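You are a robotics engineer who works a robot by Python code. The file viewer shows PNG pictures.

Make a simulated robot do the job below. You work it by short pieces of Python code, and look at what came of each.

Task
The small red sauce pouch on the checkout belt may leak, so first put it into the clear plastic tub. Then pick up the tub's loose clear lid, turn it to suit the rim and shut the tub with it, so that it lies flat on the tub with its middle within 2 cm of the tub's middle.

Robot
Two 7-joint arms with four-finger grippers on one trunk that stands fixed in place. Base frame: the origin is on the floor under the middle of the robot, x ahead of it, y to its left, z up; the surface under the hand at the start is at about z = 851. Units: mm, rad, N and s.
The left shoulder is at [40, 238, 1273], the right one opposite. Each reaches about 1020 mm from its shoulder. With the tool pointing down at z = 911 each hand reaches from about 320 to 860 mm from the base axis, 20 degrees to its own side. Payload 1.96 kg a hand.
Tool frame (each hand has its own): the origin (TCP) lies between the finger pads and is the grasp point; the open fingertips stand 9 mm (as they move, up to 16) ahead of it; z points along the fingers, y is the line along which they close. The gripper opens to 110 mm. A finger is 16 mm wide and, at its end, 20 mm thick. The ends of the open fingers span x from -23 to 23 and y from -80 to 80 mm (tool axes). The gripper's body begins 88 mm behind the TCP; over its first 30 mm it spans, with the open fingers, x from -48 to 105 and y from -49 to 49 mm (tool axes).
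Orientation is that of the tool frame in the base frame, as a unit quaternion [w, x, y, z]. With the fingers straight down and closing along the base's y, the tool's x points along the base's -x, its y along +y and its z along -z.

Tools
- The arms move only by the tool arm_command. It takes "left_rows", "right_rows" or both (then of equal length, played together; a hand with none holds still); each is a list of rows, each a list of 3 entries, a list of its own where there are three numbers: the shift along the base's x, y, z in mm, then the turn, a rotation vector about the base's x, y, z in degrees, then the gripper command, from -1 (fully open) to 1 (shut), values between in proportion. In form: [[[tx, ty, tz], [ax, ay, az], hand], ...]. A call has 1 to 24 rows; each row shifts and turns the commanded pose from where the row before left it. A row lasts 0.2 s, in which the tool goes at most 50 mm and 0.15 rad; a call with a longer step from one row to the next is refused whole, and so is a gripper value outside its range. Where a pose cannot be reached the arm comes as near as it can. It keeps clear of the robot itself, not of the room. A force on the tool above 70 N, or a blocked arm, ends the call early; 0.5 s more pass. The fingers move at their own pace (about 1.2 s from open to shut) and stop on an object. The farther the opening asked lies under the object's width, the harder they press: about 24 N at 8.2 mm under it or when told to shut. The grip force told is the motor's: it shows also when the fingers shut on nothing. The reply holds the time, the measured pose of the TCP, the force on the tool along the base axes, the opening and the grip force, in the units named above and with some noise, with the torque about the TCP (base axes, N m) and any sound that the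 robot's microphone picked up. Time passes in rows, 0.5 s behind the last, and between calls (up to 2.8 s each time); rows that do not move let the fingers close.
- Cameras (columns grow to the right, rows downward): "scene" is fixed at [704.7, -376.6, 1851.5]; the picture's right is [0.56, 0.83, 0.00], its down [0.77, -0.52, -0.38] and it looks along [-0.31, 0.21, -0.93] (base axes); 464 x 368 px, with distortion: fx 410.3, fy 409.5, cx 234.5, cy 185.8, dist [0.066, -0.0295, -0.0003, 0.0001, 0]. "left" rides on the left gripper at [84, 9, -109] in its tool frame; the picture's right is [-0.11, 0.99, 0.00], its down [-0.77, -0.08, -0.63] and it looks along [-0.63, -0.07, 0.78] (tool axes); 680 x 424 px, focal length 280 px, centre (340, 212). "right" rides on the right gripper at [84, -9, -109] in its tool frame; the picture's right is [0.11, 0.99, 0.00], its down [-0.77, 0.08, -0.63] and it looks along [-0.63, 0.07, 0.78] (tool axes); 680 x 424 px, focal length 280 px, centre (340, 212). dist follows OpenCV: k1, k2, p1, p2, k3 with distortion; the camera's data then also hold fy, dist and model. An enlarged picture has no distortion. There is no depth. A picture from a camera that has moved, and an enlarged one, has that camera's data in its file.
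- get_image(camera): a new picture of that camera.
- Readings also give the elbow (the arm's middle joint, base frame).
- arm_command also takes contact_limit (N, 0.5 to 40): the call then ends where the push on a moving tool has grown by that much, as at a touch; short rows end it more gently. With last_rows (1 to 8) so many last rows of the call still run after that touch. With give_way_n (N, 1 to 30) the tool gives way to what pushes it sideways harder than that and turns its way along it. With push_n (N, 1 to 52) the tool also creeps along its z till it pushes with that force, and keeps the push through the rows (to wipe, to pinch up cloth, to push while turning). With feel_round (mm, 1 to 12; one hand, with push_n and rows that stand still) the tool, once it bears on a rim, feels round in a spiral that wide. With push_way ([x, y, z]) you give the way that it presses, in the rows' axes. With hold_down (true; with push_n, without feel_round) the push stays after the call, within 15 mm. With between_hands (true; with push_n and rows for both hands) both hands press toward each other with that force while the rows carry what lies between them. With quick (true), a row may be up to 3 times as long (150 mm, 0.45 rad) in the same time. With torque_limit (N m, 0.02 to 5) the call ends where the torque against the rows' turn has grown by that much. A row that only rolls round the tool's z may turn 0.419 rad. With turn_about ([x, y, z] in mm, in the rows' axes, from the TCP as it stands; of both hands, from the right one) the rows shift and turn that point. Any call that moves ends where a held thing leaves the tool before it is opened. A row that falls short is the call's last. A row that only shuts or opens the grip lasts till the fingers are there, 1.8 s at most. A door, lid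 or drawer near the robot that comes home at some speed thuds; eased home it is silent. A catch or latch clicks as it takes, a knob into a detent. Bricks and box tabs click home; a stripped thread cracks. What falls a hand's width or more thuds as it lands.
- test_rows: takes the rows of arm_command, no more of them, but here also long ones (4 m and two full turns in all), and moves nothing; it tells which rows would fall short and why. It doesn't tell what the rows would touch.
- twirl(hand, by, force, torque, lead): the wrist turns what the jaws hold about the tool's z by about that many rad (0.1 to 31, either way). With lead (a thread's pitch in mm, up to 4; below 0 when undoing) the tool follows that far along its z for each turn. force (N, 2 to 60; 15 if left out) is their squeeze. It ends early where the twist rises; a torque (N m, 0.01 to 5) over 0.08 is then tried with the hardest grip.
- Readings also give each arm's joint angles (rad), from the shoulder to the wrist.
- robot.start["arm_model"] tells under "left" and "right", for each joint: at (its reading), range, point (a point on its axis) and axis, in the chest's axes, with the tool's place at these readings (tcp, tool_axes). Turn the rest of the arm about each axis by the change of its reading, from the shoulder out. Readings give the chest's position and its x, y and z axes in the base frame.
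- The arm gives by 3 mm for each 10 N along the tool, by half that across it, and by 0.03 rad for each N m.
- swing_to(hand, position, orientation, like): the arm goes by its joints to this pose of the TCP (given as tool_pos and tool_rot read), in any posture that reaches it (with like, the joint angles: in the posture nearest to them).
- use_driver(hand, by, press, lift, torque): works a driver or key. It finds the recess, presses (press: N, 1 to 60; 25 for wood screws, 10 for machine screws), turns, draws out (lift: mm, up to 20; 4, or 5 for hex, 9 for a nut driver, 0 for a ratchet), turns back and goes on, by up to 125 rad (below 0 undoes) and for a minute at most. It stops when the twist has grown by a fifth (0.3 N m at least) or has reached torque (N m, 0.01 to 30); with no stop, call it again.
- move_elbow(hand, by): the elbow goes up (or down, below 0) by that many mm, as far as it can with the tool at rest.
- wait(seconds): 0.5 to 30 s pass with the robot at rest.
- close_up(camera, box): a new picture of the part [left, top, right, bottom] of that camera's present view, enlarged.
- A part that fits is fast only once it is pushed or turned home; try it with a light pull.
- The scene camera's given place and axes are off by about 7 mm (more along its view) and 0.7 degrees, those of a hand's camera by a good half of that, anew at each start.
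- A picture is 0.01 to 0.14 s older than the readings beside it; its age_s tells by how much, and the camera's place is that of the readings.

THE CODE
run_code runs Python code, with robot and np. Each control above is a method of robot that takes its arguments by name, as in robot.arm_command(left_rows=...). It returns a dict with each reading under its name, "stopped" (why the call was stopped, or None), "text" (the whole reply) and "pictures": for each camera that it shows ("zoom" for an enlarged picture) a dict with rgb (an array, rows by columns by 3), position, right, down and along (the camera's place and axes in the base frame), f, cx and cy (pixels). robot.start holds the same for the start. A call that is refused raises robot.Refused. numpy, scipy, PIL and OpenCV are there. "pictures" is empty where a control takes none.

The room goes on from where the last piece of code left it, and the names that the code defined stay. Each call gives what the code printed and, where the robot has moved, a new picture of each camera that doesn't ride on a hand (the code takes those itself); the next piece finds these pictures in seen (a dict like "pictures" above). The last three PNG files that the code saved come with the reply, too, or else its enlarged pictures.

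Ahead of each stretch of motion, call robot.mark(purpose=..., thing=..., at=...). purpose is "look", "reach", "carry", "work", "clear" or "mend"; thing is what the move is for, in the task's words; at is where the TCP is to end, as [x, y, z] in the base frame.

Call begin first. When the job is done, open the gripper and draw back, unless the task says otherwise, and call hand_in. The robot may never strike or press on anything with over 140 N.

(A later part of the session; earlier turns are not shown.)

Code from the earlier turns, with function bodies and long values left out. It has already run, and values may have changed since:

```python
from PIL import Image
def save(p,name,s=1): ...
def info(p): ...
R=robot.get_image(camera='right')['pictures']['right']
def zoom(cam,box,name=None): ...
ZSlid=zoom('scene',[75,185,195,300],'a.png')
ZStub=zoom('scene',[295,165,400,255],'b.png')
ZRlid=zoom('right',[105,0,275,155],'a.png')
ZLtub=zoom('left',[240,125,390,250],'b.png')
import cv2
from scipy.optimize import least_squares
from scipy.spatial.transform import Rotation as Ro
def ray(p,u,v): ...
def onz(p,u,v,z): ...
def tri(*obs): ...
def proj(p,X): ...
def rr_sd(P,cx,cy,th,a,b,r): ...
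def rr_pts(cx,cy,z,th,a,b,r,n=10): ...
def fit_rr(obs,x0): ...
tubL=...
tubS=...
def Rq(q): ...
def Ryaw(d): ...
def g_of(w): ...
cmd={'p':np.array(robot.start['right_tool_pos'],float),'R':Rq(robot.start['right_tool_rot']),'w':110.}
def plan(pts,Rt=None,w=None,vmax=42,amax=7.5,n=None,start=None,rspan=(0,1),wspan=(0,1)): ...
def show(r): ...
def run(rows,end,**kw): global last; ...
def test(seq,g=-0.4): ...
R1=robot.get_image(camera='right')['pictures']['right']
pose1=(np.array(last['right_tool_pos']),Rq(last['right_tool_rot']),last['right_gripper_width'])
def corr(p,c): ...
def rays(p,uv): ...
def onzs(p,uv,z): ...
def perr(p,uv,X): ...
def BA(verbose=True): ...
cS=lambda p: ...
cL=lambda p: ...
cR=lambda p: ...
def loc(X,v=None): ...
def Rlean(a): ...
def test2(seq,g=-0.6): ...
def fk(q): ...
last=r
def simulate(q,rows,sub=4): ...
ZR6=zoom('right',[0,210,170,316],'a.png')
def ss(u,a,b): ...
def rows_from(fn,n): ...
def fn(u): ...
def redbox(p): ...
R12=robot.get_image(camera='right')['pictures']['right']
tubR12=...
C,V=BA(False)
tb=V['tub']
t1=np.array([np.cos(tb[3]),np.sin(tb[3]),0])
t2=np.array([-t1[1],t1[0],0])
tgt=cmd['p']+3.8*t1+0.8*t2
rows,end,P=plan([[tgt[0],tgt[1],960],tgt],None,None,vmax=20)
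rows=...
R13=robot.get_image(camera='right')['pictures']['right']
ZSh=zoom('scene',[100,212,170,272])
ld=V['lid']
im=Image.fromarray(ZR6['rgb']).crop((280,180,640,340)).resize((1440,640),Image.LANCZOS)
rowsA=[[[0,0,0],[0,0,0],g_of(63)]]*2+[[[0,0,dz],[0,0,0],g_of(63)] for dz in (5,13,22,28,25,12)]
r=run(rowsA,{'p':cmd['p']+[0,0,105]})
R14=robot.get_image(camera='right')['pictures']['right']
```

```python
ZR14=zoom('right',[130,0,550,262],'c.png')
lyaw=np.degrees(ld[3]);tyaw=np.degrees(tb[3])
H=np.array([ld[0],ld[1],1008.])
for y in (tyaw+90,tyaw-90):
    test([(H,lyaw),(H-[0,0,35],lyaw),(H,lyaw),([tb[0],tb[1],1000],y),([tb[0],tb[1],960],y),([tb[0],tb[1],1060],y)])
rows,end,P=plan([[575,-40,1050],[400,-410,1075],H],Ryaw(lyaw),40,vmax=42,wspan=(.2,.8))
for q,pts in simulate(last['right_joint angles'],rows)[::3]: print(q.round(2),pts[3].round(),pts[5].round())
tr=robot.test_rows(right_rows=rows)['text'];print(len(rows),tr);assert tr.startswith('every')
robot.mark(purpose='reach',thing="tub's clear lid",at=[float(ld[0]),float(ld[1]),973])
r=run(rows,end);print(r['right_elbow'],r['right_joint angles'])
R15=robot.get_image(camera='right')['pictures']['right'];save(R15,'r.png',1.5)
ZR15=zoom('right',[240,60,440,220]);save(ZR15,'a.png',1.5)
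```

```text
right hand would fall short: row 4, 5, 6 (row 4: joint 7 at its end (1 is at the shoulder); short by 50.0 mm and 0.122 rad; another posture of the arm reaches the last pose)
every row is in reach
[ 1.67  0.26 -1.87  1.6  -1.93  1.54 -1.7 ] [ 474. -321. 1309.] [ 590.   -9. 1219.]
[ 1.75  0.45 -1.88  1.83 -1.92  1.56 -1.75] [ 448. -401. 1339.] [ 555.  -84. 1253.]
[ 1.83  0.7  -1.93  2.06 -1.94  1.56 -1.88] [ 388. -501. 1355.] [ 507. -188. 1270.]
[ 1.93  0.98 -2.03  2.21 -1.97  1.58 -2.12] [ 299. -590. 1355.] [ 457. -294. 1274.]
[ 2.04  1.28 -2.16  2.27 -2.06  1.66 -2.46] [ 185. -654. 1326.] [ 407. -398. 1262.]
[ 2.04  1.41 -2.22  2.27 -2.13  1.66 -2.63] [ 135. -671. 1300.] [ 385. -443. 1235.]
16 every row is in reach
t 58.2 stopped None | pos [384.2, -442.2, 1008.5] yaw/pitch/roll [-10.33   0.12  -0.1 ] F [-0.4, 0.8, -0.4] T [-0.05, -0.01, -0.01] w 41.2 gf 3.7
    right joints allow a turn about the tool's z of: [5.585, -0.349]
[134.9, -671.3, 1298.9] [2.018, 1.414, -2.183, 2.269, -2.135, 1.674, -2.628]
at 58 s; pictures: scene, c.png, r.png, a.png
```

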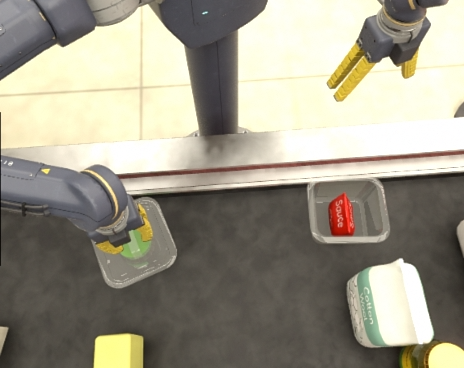

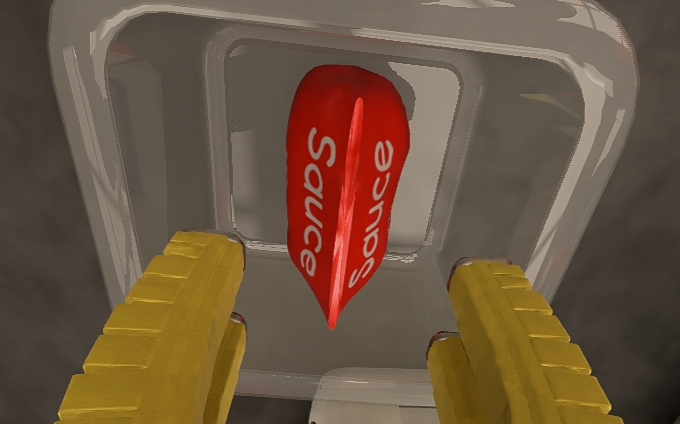

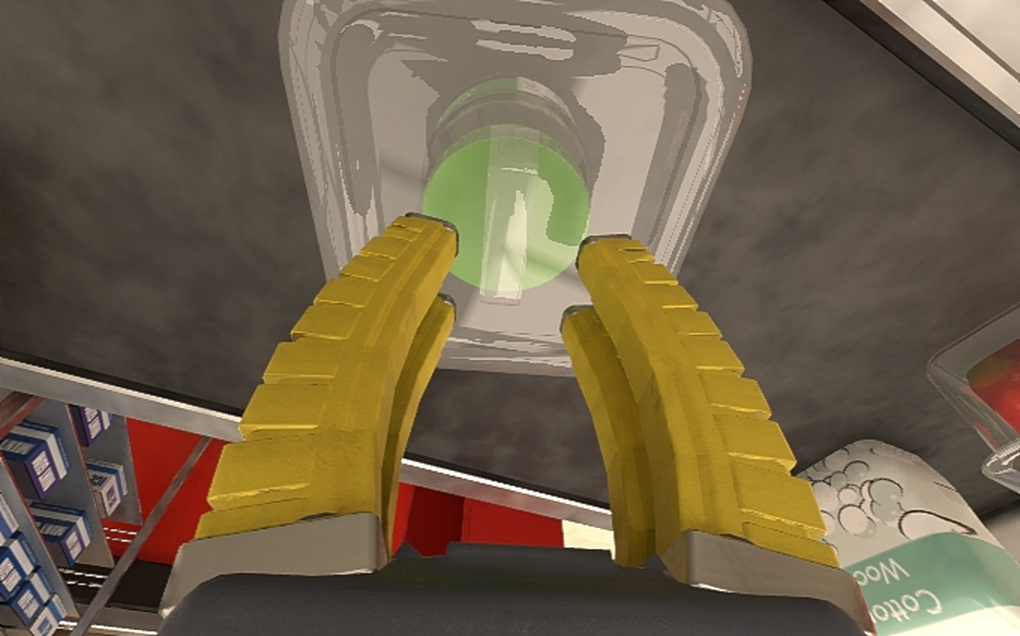

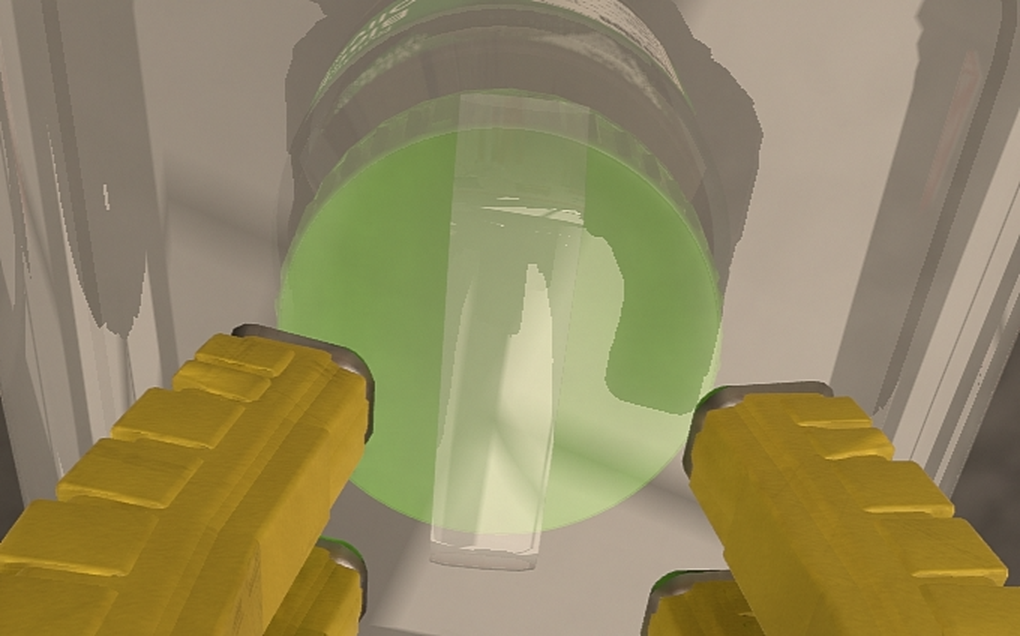

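```python
lidR15=[(u/1.5,v/1.5) for u,v in [(283,3),(278,40),(283,90),(303,180),(324,275),(678,280),(712,195),(742,120),(753,75),(745,30),(728,3)]]
print(rr_sd(onzs(cR(R15),lidR15,ld[2]),*ld[:2],*ld[3:]).round(1))
cap15=[(u/1.5,v/1.5) for u,v in [(283,300),(320,210),(400,148),(500,127),(600,148),(680,212),(717,320),(660,480),(590,520),(500,534),(400,510)]]
capS=[(u/2,v/2) for u,v in [(232,385),(262,272),(450,163),(570,205),(640,330),(600,475),(420,565),(290,515)]]
capR=[(u/2,v/2) for u,v in [(568,400),(595,328),(670,301),(780,345),(850,460),(835,560),(760,594),(650,555),(590,480)]]
def fc(x): return np.concatenate([np.linalg.norm(onzs(p,uv,x[2])[:,:2]-x[:2],axis=1)-x[3] for p,uv in [(cR(ZR15),cap15),(cS(ZSh),capS),(cR(ZRlid),capR)]])
rc=least_squares(fc,[383,-441,956,37]);print('cap',rc.x.round(1),rc.fun.round(1),loc(rc.x[:3],ld))
print('handle base',loc(onzs(cR(ZR15),[(460/1.5,93/1.5),(589/1.5,107/1.5)],957.5),ld))
print('handle top',loc(onzs(cR(ZR15),[(u/1.5,v/1.5) for u,v in [(450,215),(585,228),(430,558),(537,568)]],972),ld))
print(tri((cR(ZR15),460/1.5,93/1.5),(cR(ZRlid),628/2,282/2)),tri((cR(ZR15),589/1.5,107/1.5),(cR(ZRlid),702/2,287/2),(cS(ZSh),404/2,135/2)))
tp=np.array(last['right_tool_pos']);tR=Rq(last['right_tool_rot'])
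def ontool(p,u,v,x=23):
    o,d=ray(p,u,v);o=tR.inv().apply(o-tp);d=tR.inv().apply(d);return (o+d*(x-o[0])/d[0]).round(1)
for uv in [(240,324),(345,347),(372,380),(825,383),(722,387),(697,410)]: print(uv,ontool(cR(ZR15),uv[0]/1.5,uv[1]/1.5,22),ontool(ZR15,uv[0]/1.5,uv[1]/1.5,22))
ZS15=zoom('scene',[80,190,190,290]);save(ZS15,'a.png',2)
```

```text
[-1.   0.2  1.8  1.4  0.9  1.4  0.3 -0.4 -1.6 -2.6 -2.3]
cap [ 383.5 -442.   954.1   35.9] [-0.7 -0.3 -0.4 -0.4 -0.1 -0.1 -0.7  1.1  0.4 -0.3 -0.6  0.3  0.6  0.1 -0.8 -0.3  0.6  0.4  0.1  0.2  0.7  0.6  0.7 -0.5 -0.  -0.3  0.  -0.5] [[  0.6  -0.3 954.1]]
handle base [[-39.6  -9.7 957.5]
 [-39.6   8.2 957.5]]
handle top [[-28.   -9.6 972. ]
 [-28.1   8.6 972. ]
 [ 29.4  -8.8 972. ]
 [ 29.6   9.1 972. ]]
(array([ 342.2, -444.1,  956.9]), [0.3, 0.3]) (array([ 345.2, -426.7,  957.2]), [0.3, 0.4, 0.4])
(240, 324) [ 22.  -33.   13.1] [ 22.  -31.9  14.8]
(345, 347) [ 22.  -20.1   9.9] [ 22.  -19.3  11.6]
(372, 380) [ 22.  -16.2   2.5] [ 22.  -15.5   4.3]
(825, 383) [22.  38.9 13. ] [22.  38.4 14.5]
(722, 387) [22.  25.3  9.2] [22.  25.1 10.8]
(697, 410) [22.  21.4  2.9] [22.  21.2  4.6]
at 58 s; pictures: a.png
```

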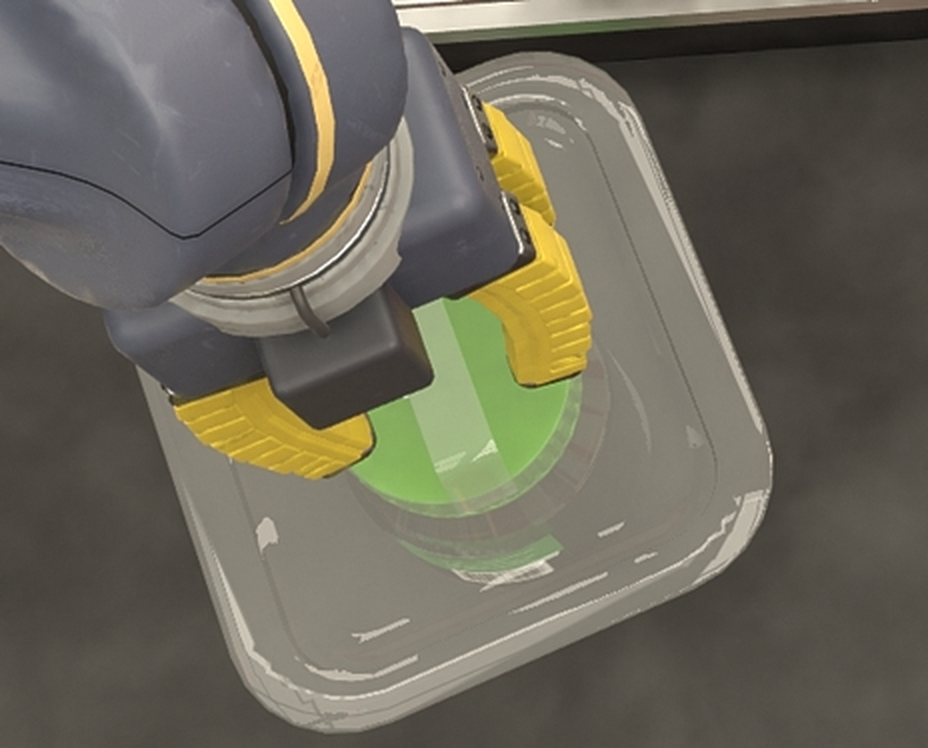

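```python
rr=robot.get_image(camera='right');print(rr['text'][:600]);p=rr['pictures']['right']
print(p['position'],R15['position'],ZR15['position'],tp+tR.apply([84,-9,-109]))
print(R['position'],np.array(robot.start['right_tool_pos'])+Rq(robot.start['right_tool_rot']).apply([84,-9,-109]))
print(R1['position'],pose1[0]+pose1[1].apply([84,-9,-109]))
print(loc(tp,ld))
```

```text
taken
[ 302.8 -434.1 1116.1] [ 302.8 -434.1 1116.1] [ 302.8 -434.1 1116.1] [ 300.18421586 -435.79880334 1117.67129979]
[ 298.2 -223.1 1379.3] [ 296.98388605 -223.24880418 1380.5       ]
[ 629.7 -196.4 1095.8] [ 627.06125486 -195.90227003 1094.90807295]
[[   1.3   -0.4 1008.5]]
at 58 s; pictures: none, as the robot has not moved
```

```python
l1=np.array([np.cos(ld[3]),np.sin(ld[3]),0]);l2=np.array([-l1[1],l1[0],0])
tgt=cmd['p']-1.3*l1-1.2*l2+[0,0,-28]
rows,end,P=plan([tgt],None,33,vmax=14)
r=run(rows,end)
g=g_of(33);r=run([[[0,0,-2],[0,0,0],g]]*7,{'p':cmd['p']+[0,0,-14]},contact_limit=2.0)
R16=robot.get_image(camera='right')['pictures']['right'];save(R16,'r.png',1.5)
ZR16=zoom('right',[240,90,440,250]);save(ZR16,'a.png',1.5)
ZS16=zoom('scene',[80,190,190,290]);save(ZS16,'b.png',2)
```

```text
t 59.5 stopped None | pos [382.9, -442.8, 979.5] yaw/pitch/roll [-10.33   0.12  -0.1 ] F [0.6, 0.0, 0.5] T [0.0, -0.02, 0.0] w 34.3 gf 3.4
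    right joints allow a turn about the tool's z of: [5.585, -0.349]
t 60.7 stopped stopped in row 3 (right hand): the force on the tool changed by as much as was asked; the commanded pose now lies on the row's line, as far along as the tool got | pos [383.0, -442.9, 976.6] yaw/pitch/roll [-10.33   0.12  -0.1 ] F [0.6, 0.8, 0.3] T [-0.01, -0.03, 0.02] w 34.3 gf 4.1
    right joints allow a turn about the tool's z of: [5.585, -0.349]
    stopped in row 3 (right hand): the force on the tool changed by as much as was asked; the commanded pose now lies on the row's line, as far along as the tool got
at 61 s; pictures: scene, r.png, a.png, b.png
```

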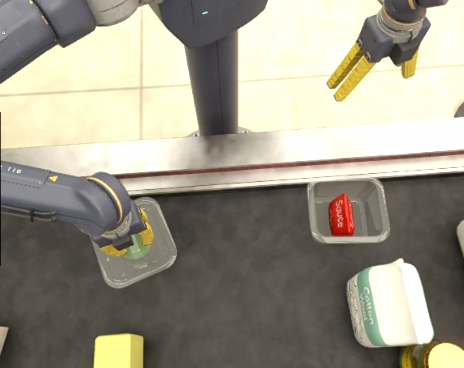

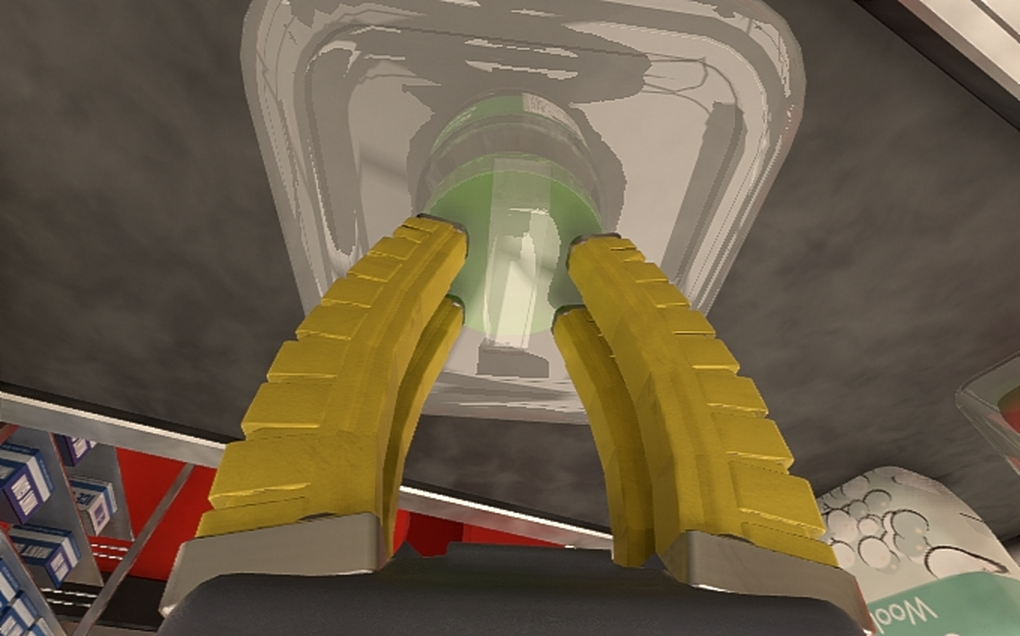

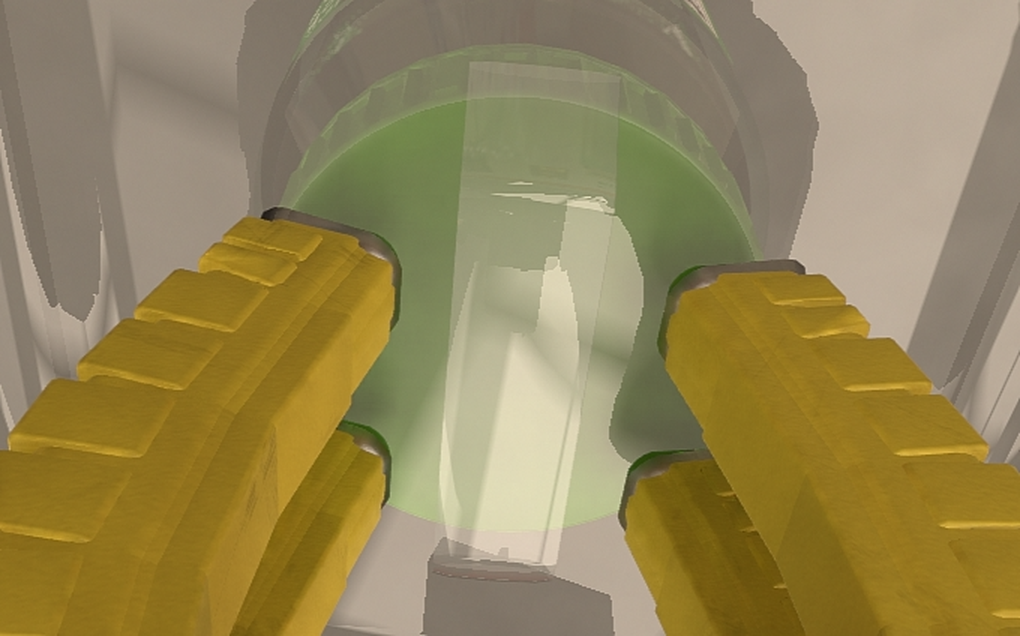

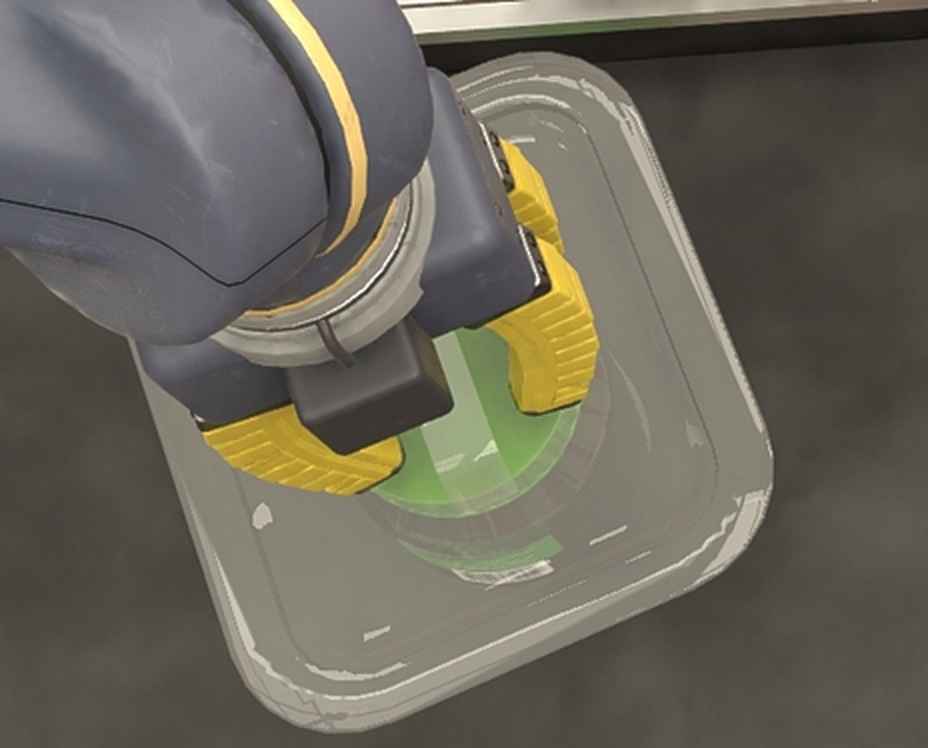

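```python
rows=[[[0,0,0],[0,0,0],g_of(33)]]*2+[[[0,0,0],[0,0,0],g_of(5)]]
r=run(rows,dict(w=5),push_n=2.5)
cmd['p']=np.array(r['right_tool_pos'],float)
R17=robot.get_image(camera='right')['pictures']['right'];save(R17,'r.png',1.5)
ZR17=zoom('right',[240,90,440,250]);save(ZR17,'a.png',1.5)
ZS17=zoom('scene',[80,190,190,290]);save(ZS17,'b.png',2)
```

```text
t 62.5 stopped None | pos [381.9, -442.6, 977.0] yaw/pitch/roll [-10.33   0.13  -0.22] F [-0.6, 0.2, 2.2] T [0.0, -0.03, 0.0] w 17.1 gf 23.7
    right_mean force: [-0.13, 0.14, 1.74]
    right joints allow a turn about the tool's z of: [5.585, -0.349]
at 63 s; pictures: scene, r.png, a.png, b.png
```

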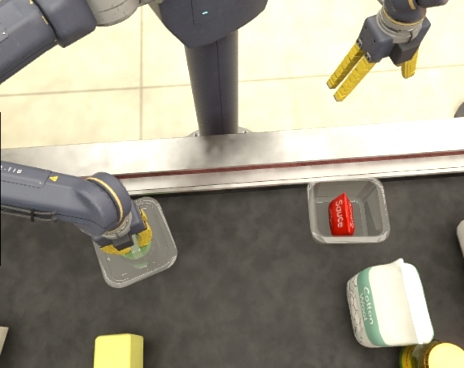

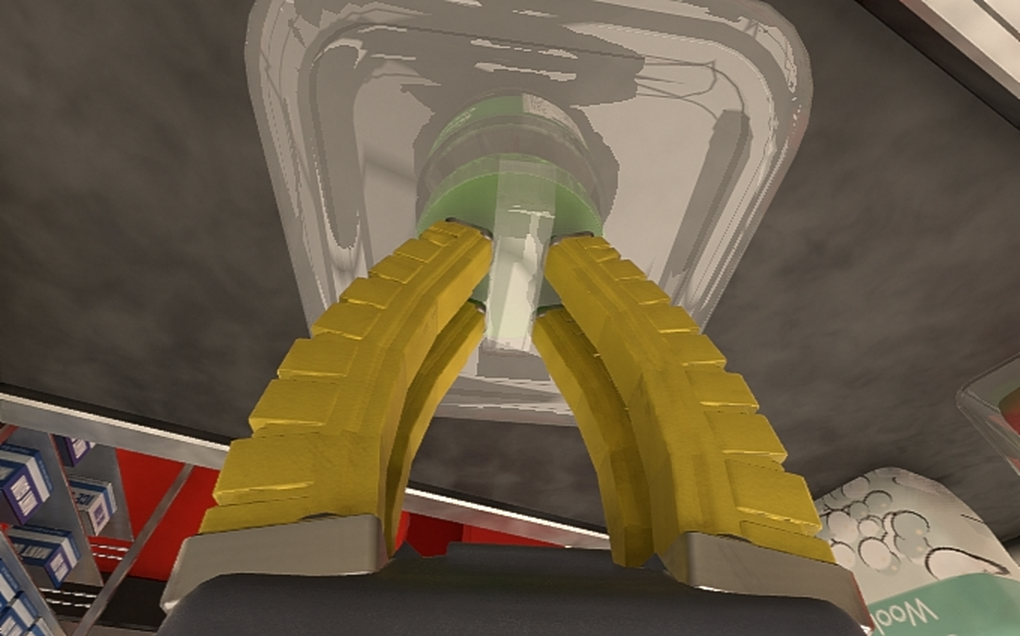

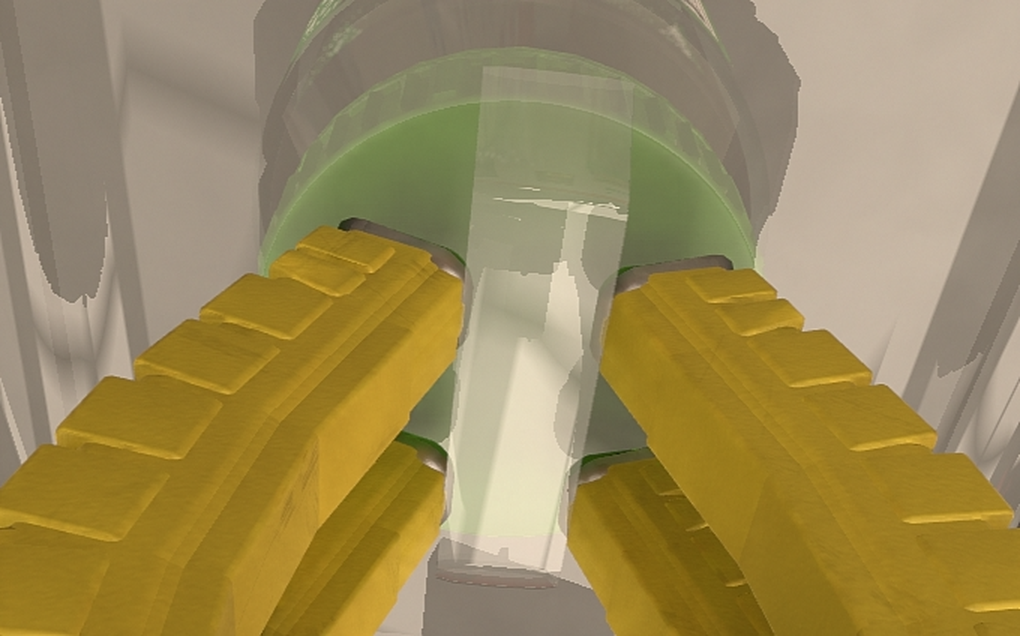

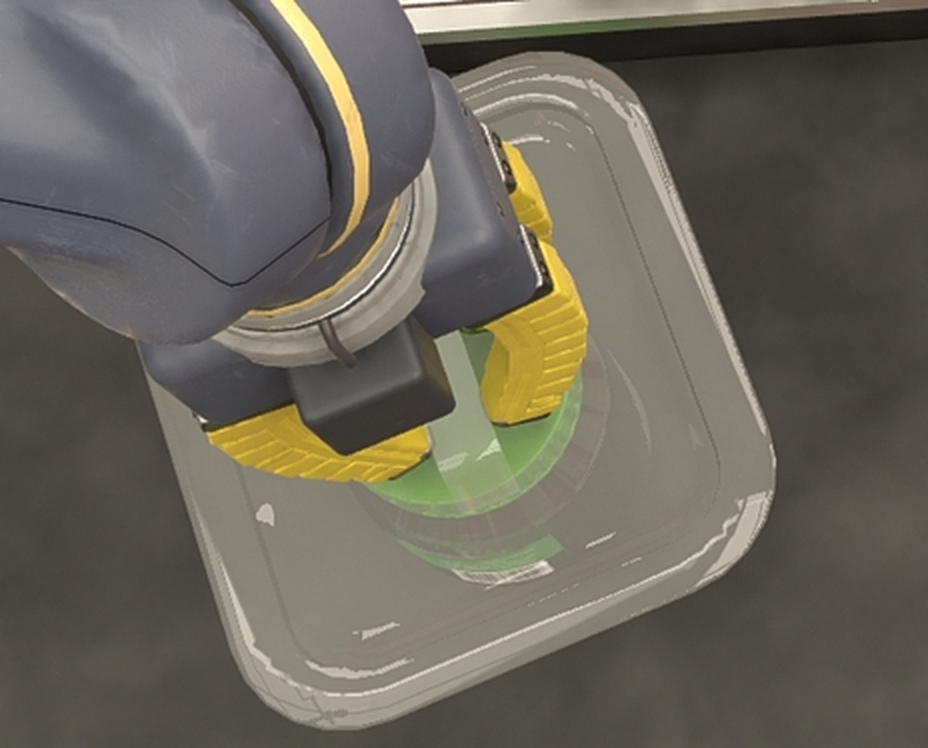

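```python
robot.mark(purpose='carry',thing="tub's clear lid",at=[float(tb[0]),float(tb[1]),968])
rows,end,P=plan([cmd['p']+[0.5,1.5,24]],None,None,vmax=12)
r=run(rows,end)
R18=robot.get_image(camera='right')['pictures']['right'];save(R18,'r.png',1.5)
ZR18=zoom('right',[240,90,440,250]);save(ZR18,'a.png',1.5)
ZStub18=zoom('scene',[295,165,400,255],'b.png')
```

```text
t 63.6 stopped None | pos [382.3, -440.6, 1001.1] yaw/pitch/roll [-10.33   0.01  -0.11] F [-0.7, 0.2, -1.2] T [0.0, 0.02, 0.01] w 15.7 gf 22.0
    right joints allow a turn about the tool's z of: [5.585, -0.349]
at 64 s; pictures: scene, r.png, a.png, b.png
```

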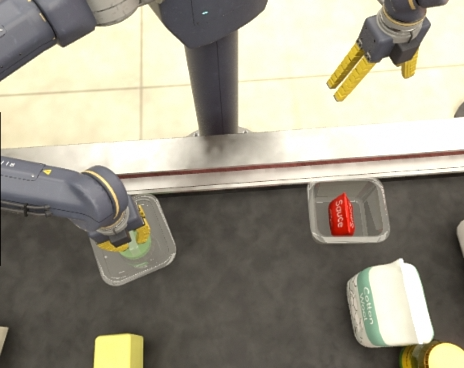

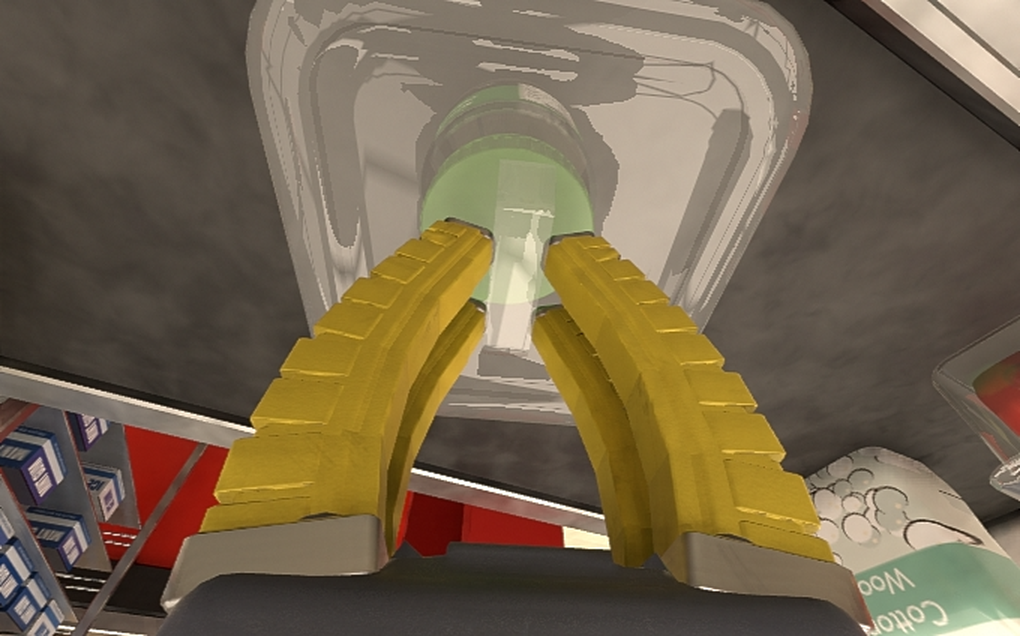

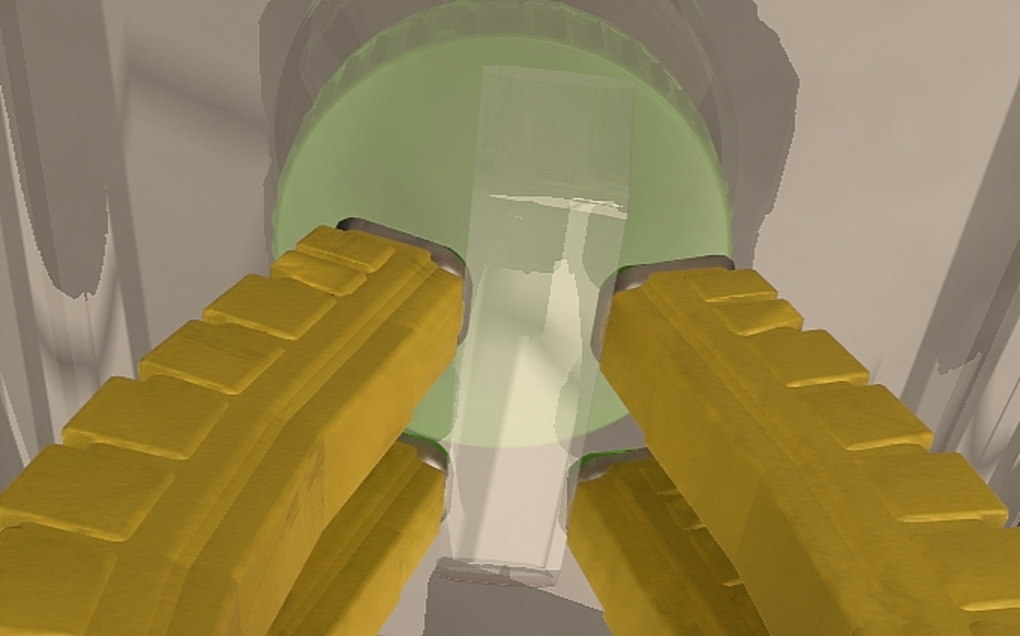

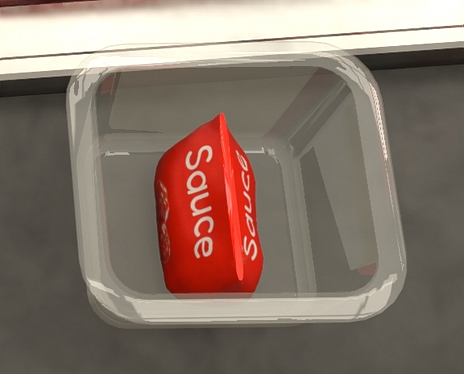

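```python
lidR18=[(u/1.5,v/1.5) for u,v in [(256,3),(247,30),(246,60),(256,120),(282,225),(306,325),(706,330),(748,250),(792,165),(812,110),(808,60),(790,22),(765,3)]]
tp=np.array(last['right_tool_pos']);zl=ld[2]+tp[2]-977
rl=least_squares(lambda x:rr_sd(onzs(cR(R18),lidR18,zl),x[0],x[1],x[2],*ld[4:]),[ld[0],ld[1],ld[3]]);print(rl.x[:2]-tp[:2],np.degrees(rl.x[2]),rl.fun.round(1))
dyaw=np.degrees(rl.x[2])-lyaw;print('lid yaw - commanded hand yaw',dyaw)
T=np.array([tb[0],tb[1],992.])
rows,end,P=plan([[388,-425,1030],[560,-60,1035],[tb[0],tb[1],1020],T],Ryaw(tyaw-90-dyaw),None,vmax=32,amax=7.5,rspan=(0,.95))
for q,pts in simulate(last['right_joint angles'],rows)[::3]: print(q.round(2),pts[3].round(),pts[5].round())
tr=robot.test_rows(right_rows=rows)['text'];print(len(rows),tr);assert tr.startswith('every') and abs(dyaw)<3
r=run(rows,end);print(r['right_elbow'],r['right_joint angles'])
R19=robot.get_image(camera='right')['pictures']['right'];save(R19,'r.png',1.5)
ZL19=zoom('left',[220,120,420,300]);save(ZL19,'a.png',1.5)
ZS19=zoom('scene',[295,160,405,255]);save(ZS19,'b.png',2)
```

```text
[ 3.41583323 -0.19949661] -10.446120821904534 [-0.5 -0.3 -0.2  0.6  0.8  1.3  1.1  0.8  0.4 -0.3 -0.7  0.2  0.9]
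lid yaw - commanded hand yaw -0.3460459185492315
[ 1.98  1.41 -2.16  2.27 -2.14  1.67 -2.59] [ 137. -671. 1296.] [ 384. -439. 1232.]
[ 1.92  1.22 -2.08  2.28 -2.08  1.62 -2.09] [ 212. -645. 1319.] [ 414. -374. 1245.]
[ 1.82  0.99 -1.96  2.23 -2.05  1.61 -1.52] [ 303. -592. 1327.] [ 453. -290. 1251.]
[ 1.73  0.77 -1.85  2.11 -2.04  1.64 -1.03] [ 376. -524. 1320.] [ 492. -206. 1253.]
[ 1.67  0.56 -1.76  1.94 -2.06  1.69 -0.62] [ 430. -447. 1305.] [ 531. -122. 1251.]
[ 1.61  0.36 -1.7   1.72 -2.09  1.74 -0.26] [ 465. -364. 1284.] [ 570.  -38. 1242.]
[ 1.56  0.28 -1.7   1.61 -2.11  1.73 -0.18] [ 475. -328. 1265.] [ 585.   -4. 1220.]
19 every row is in reach
t 67.9 stopped None | pos [586.0, -3.1, 991.6] yaw/pitch/roll [-123.03    0.21    0.15] F [-0.6, 0.4, -0.9] T [0.01, 0.0, 0.04] w 15.7 gf 22.4
    right joints allow a turn about the tool's z of: [3.665, -2.793]
[475.3, -327.5, 1263.8] [1.562, 0.274, -1.703, 1.606, -2.11, 1.726, -0.19]
at 68 s; pictures: scene, r.png, a.png, b.png
```

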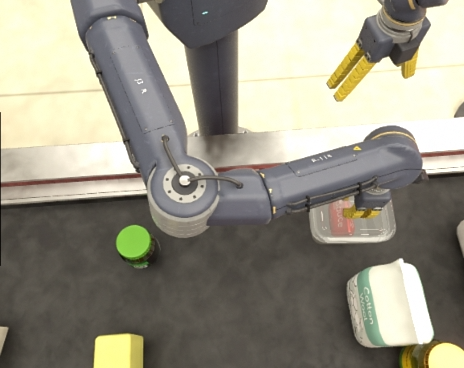

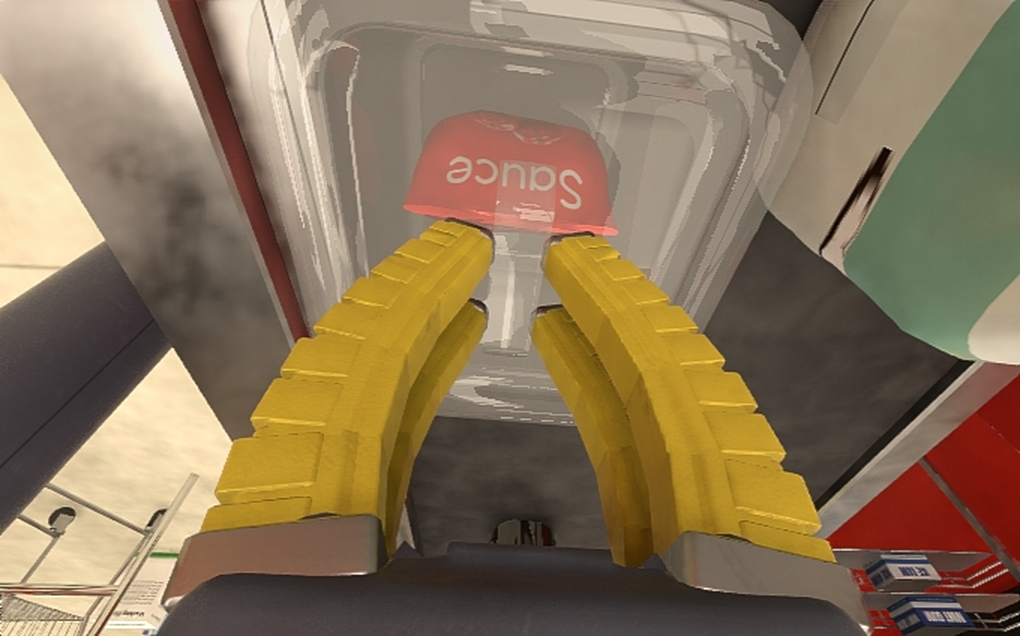

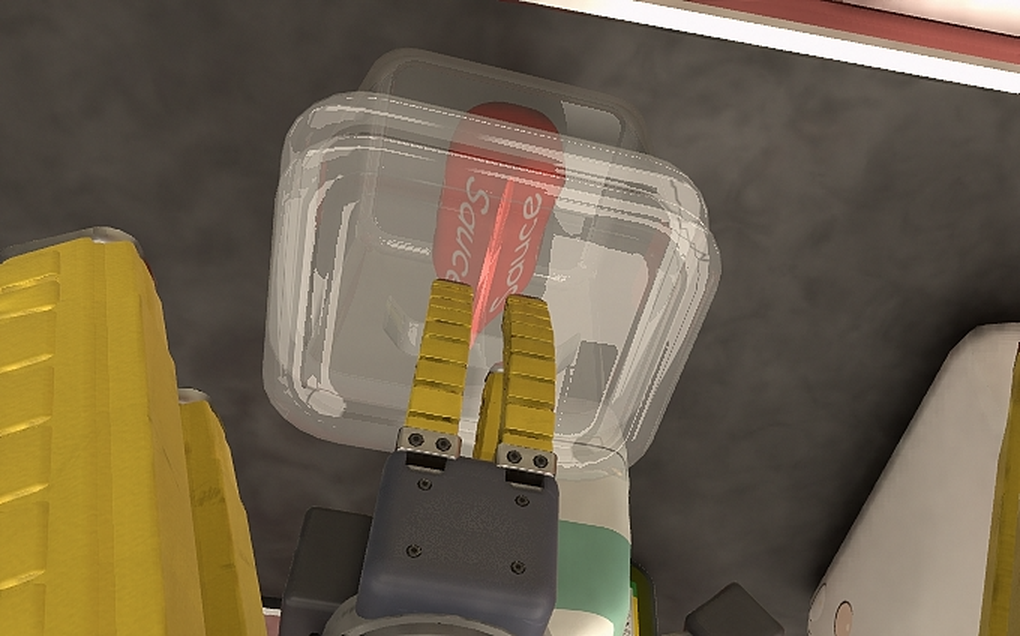

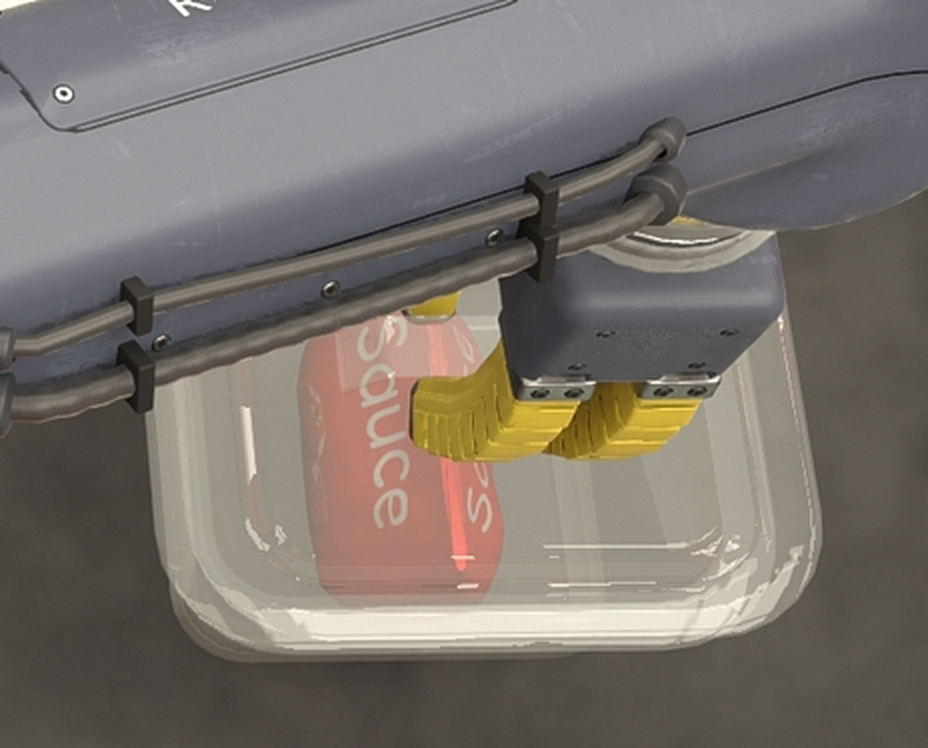

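```python
lL=[(u/1.5,v/1.5) for u,v in [(272,230),(267,310),(263,378),(275,413),(305,434),(350,445),(390,452),(721,268),(712,305),(680,378),(652,440),(635,463),(712,235)]]
lS=[(u/2,v/2) for u,v in [(786,280),(800,380),(815,480),(822,545),(808,598),(770,630),(720,641)]]
tp=np.array(last['right_tool_pos']);zl=ld[2]+tp[2]-977
def fitlid(obs,z=None,dims=None):
    dims=ld[4:] if dims is None else dims
    f=lambda x:np.concatenate([rr_sd(onzs(p,uv,x[3] if z is None else z),x[0],x[1],x[2],*dims) for p,uv in obs])
    r_=least_squares(f,[tb[0],tb[1],tb[3]-np.pi/2,970]);print(loc(np.array([r_.x[0],r_.x[1],r_.x[3]])),'dyaw',(np.degrees(r_.x[2]-tb[3])+90).round(2),r_.fun.round(1))
print(zl)
fitlid([(cL(ZL19),lL)],zl);fitlid([(cS(ZS19),lS)],zl);fitlid([(cR(R19),lidR18)],zl)
fitlid([(cL(ZL19),lL),(cS(ZS19),lS),(cR(R19),lidR18)])
print('tub by each camera')
d_=[tb[5],tb[4],tb[6]]
fitlid([(cL(ZLtub),tubL)],tb[2],d_);fitlid([(cS(ZStub),tubS)],tb[2],d_);fitlid([(cR(R12),tubR12)],tb[2],d_)
print('hand',loc(tp))
def overlay(p,q,curves,name,s=1.5):
    im=cv2.resize(p['rgb'],None,fx=s,fy=s,interpolation=cv2.INTER_CUBIC)
    for X,col in curves:
        for u,v in proj(q,X)*s: cv2.circle(im,(int(round(u)),int(round(v))),2,col,-1)
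    Image.fromarray(im).save(name)
overlay(R19,cR(R19),[(rr_pts(*tb),(0,0,255)),(rr_pts(*tb[:4],134,147,20),(0,160,0))],'r.png')
```

```text
973.1254852269362
[[  3.8   3.7 970. ]] dyaw 0.02 [ 0.4  0.  -0.5  0.1 -0.   0.1  0.1 -0.4  0.8  0.6  0.1 -1.1 -0.1]
[[  4.4   3.1 970. ]] dyaw -0.77 [ 0.1 -0.1  0.  -0.2  0.3  0.  -0.2]
[[  2.6   0.2 970. ]] dyaw 0.02 [-0.5 -0.1  0.1  1.   1.1  1.6  1.7  1.2  0.7 -0.1 -0.7  0.2  0.7]
[[  2.8   2.9 973.8]] dyaw -0.63 [-0.2 -1.  -2.  -0.4  0.3  0.8  0.6 -0.3  0.9  1.2  1.2 -0.2  0.   0.  -0.2 -0.1 -0.1  1.4  1.7  1.7 -1.8 -0.7  0.2  1.3  1.1  1.   1.2  0.4 -0.5 -2.  -3.1
 -2.3 -1.6]
tub by each camera
[[  0.3   0.2 970. ]] dyaw 0.36 [-0.5 -0.4  0.   1.  -0.2  0.6  1.5 -0.  -0.3 -0.3 -0.2  1.1  0.2  0.5  0.2  0.4  0.7 -0.4]
[[  0.3  -0.1 970. ]] dyaw -0.29 [-0.5 -0.1  0.4  2.9  0.1 -0.3 -1.   0.2 -0.3  0.4  0.5  1.9  0.  -0.2 -0.2  0.1]
[[ -0.    0.2 970. ]] dyaw 0.93 [ 0.2 -0.2 -0.7 -0.   0.8  1.   1.6 -0.1 -0.5  0.1  0.  -0.4  0.3  0.3]
hand [[  0.5  -0.  991.6]]
at 68 s; pictures: r.png
```

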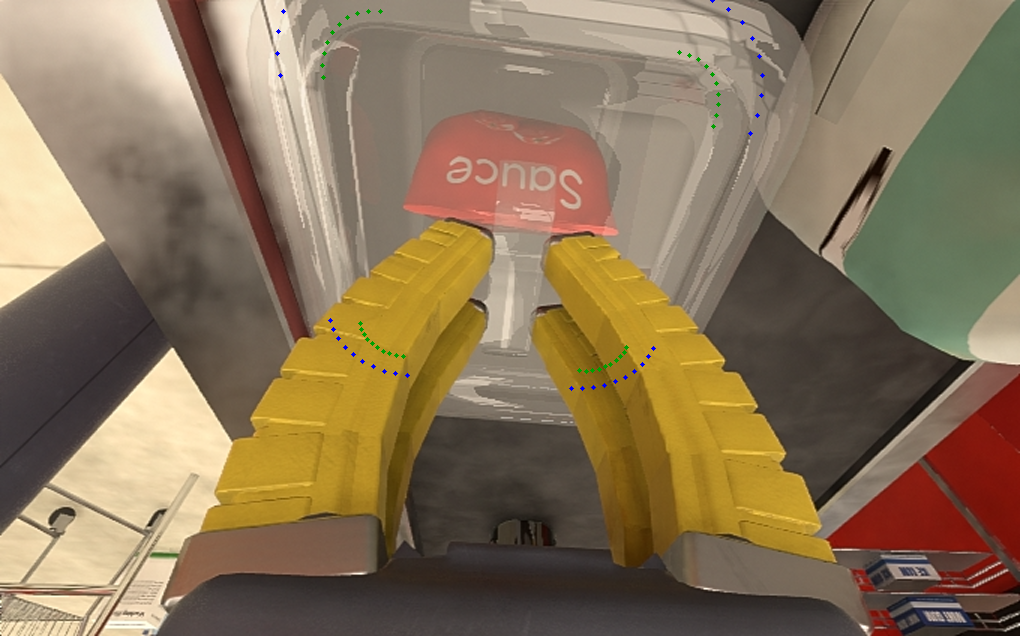

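```python
t1=np.array([np.cos(tb[3]),np.sin(tb[3]),0]);t2=np.array([-t1[1],t1[0],0])
dxy=-3.4*t1-3.0*t2;g=g_of(5)
rows=[[list(map(float,dxy*k+[0,0,dz])),[0,0,0.15],g] for k,dz in ((.4,-3),(.4,-4),(.2,-4))]+[[[0,0,-3],[0,0,0],g]]*2+[[[0,0,-2],[0,0,0],g]]*9
r=run(rows,{'p':cmd['p']+dxy+[0,0,-35],'R':Ro.from_euler('z',.45,degrees=True)*cmd['R']},contact_limit=3)
print(loc(np.array(r['right_tool_pos'])))
R20=robot.get_image(camera='right')['pictures']['right'];save(R20,'r.png',1.5)
ZL20=zoom('left',[240,125,390,250]);save(ZL20,'a.png',1.5)
ZS20=zoom('scene',[295,165,400,255]);save(ZS20,'b.png',2)
```

```text
t 70.4 stopped stopped in row 10 (right hand): the force on the tool changed by as much as was asked; the commanded pose now lies on the row's line, as far along as the tool got | pos [582.0, -4.3, 968.9] yaw/pitch/roll [-123.03    0.21    0.15] F [0.1, 0.4, 0.4] T [0.01, 0.02, -0.01] w 16.2 gf 23.4
    right joints allow a turn about the tool's z of: [3.665, -2.967]
    stopped in row 10 (right hand): the force on the tool changed by as much as was asked; the commanded pose now lies on the row's line, as far along as the tool got
[[ -2.2  -3.2 968.9]]
at 70 s; pictures: scene, r.png, a.png, b.png
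```

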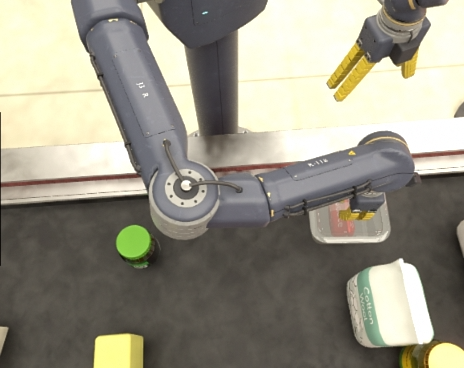

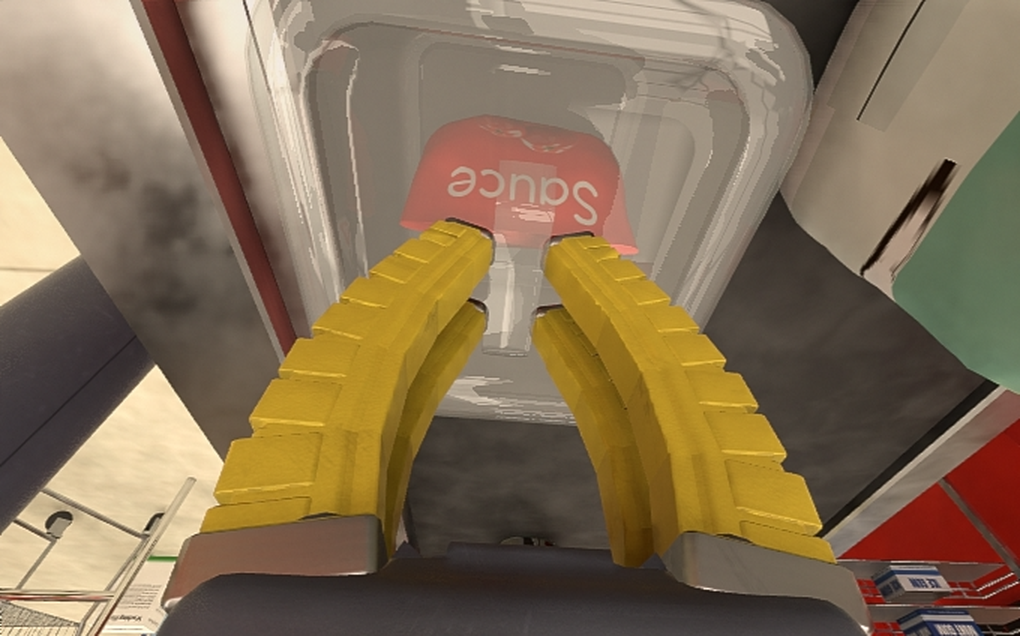

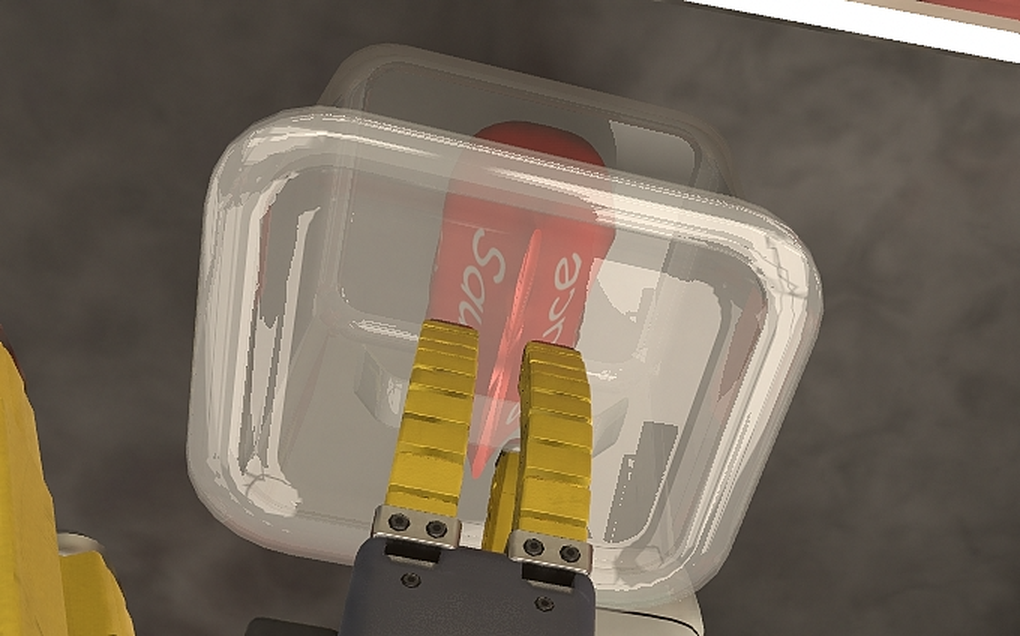

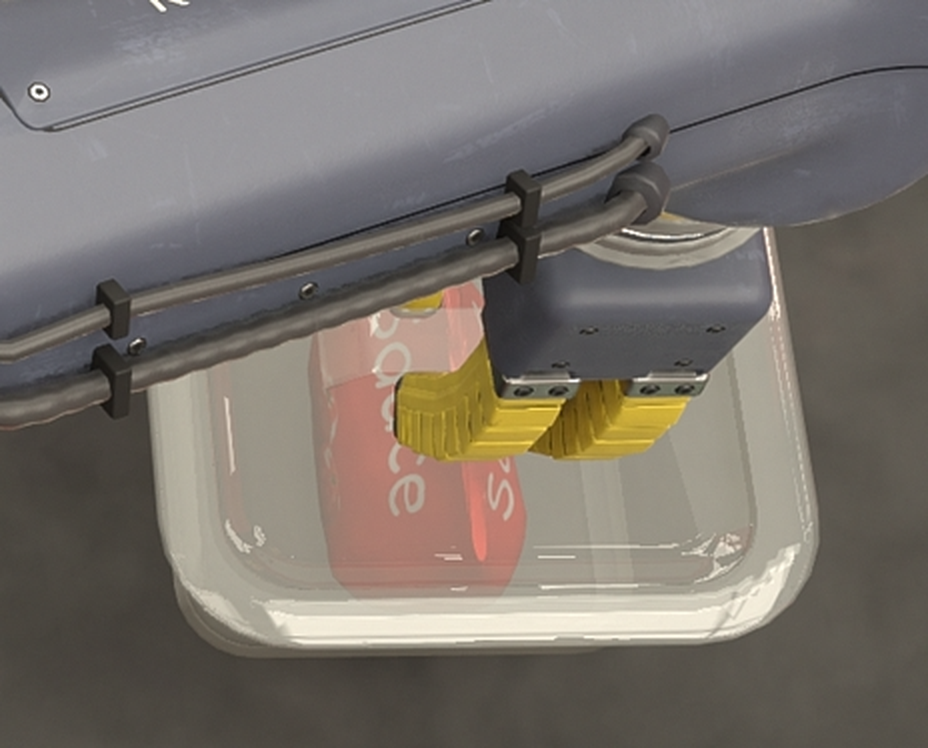

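```python
robot.mark(purpose='work',thing="tub's clear lid",at=[582,-4,967])
r=run([[[0,0,0],[0,0,0],g_of(5)]]*4,{},push_n=14)
cmd['p']=np.array(r['right_tool_pos'],float)
ZL21=zoom('left',[240,125,390,250]);save(ZL21,'a.png',1.5)
R21=robot.get_image(camera='right')['pictures']['right'];save(R21,'r.png',1.5)
```

```text
t 71.5 stopped None | pos [581.8, -3.2, 966.9] yaw/pitch/roll [-123.03    0.01    0.26] F [-1.9, -2.2, 11.4] T [-0.05, 0.01, -0.02] w 18.7 gf 22.2
    right_mean force: [-1.59, -1.55, 8.59]
    right joints allow a turn about the tool's z of: [3.491, -2.967]
at 72 s; pictures: scene, a.png, r.png
```

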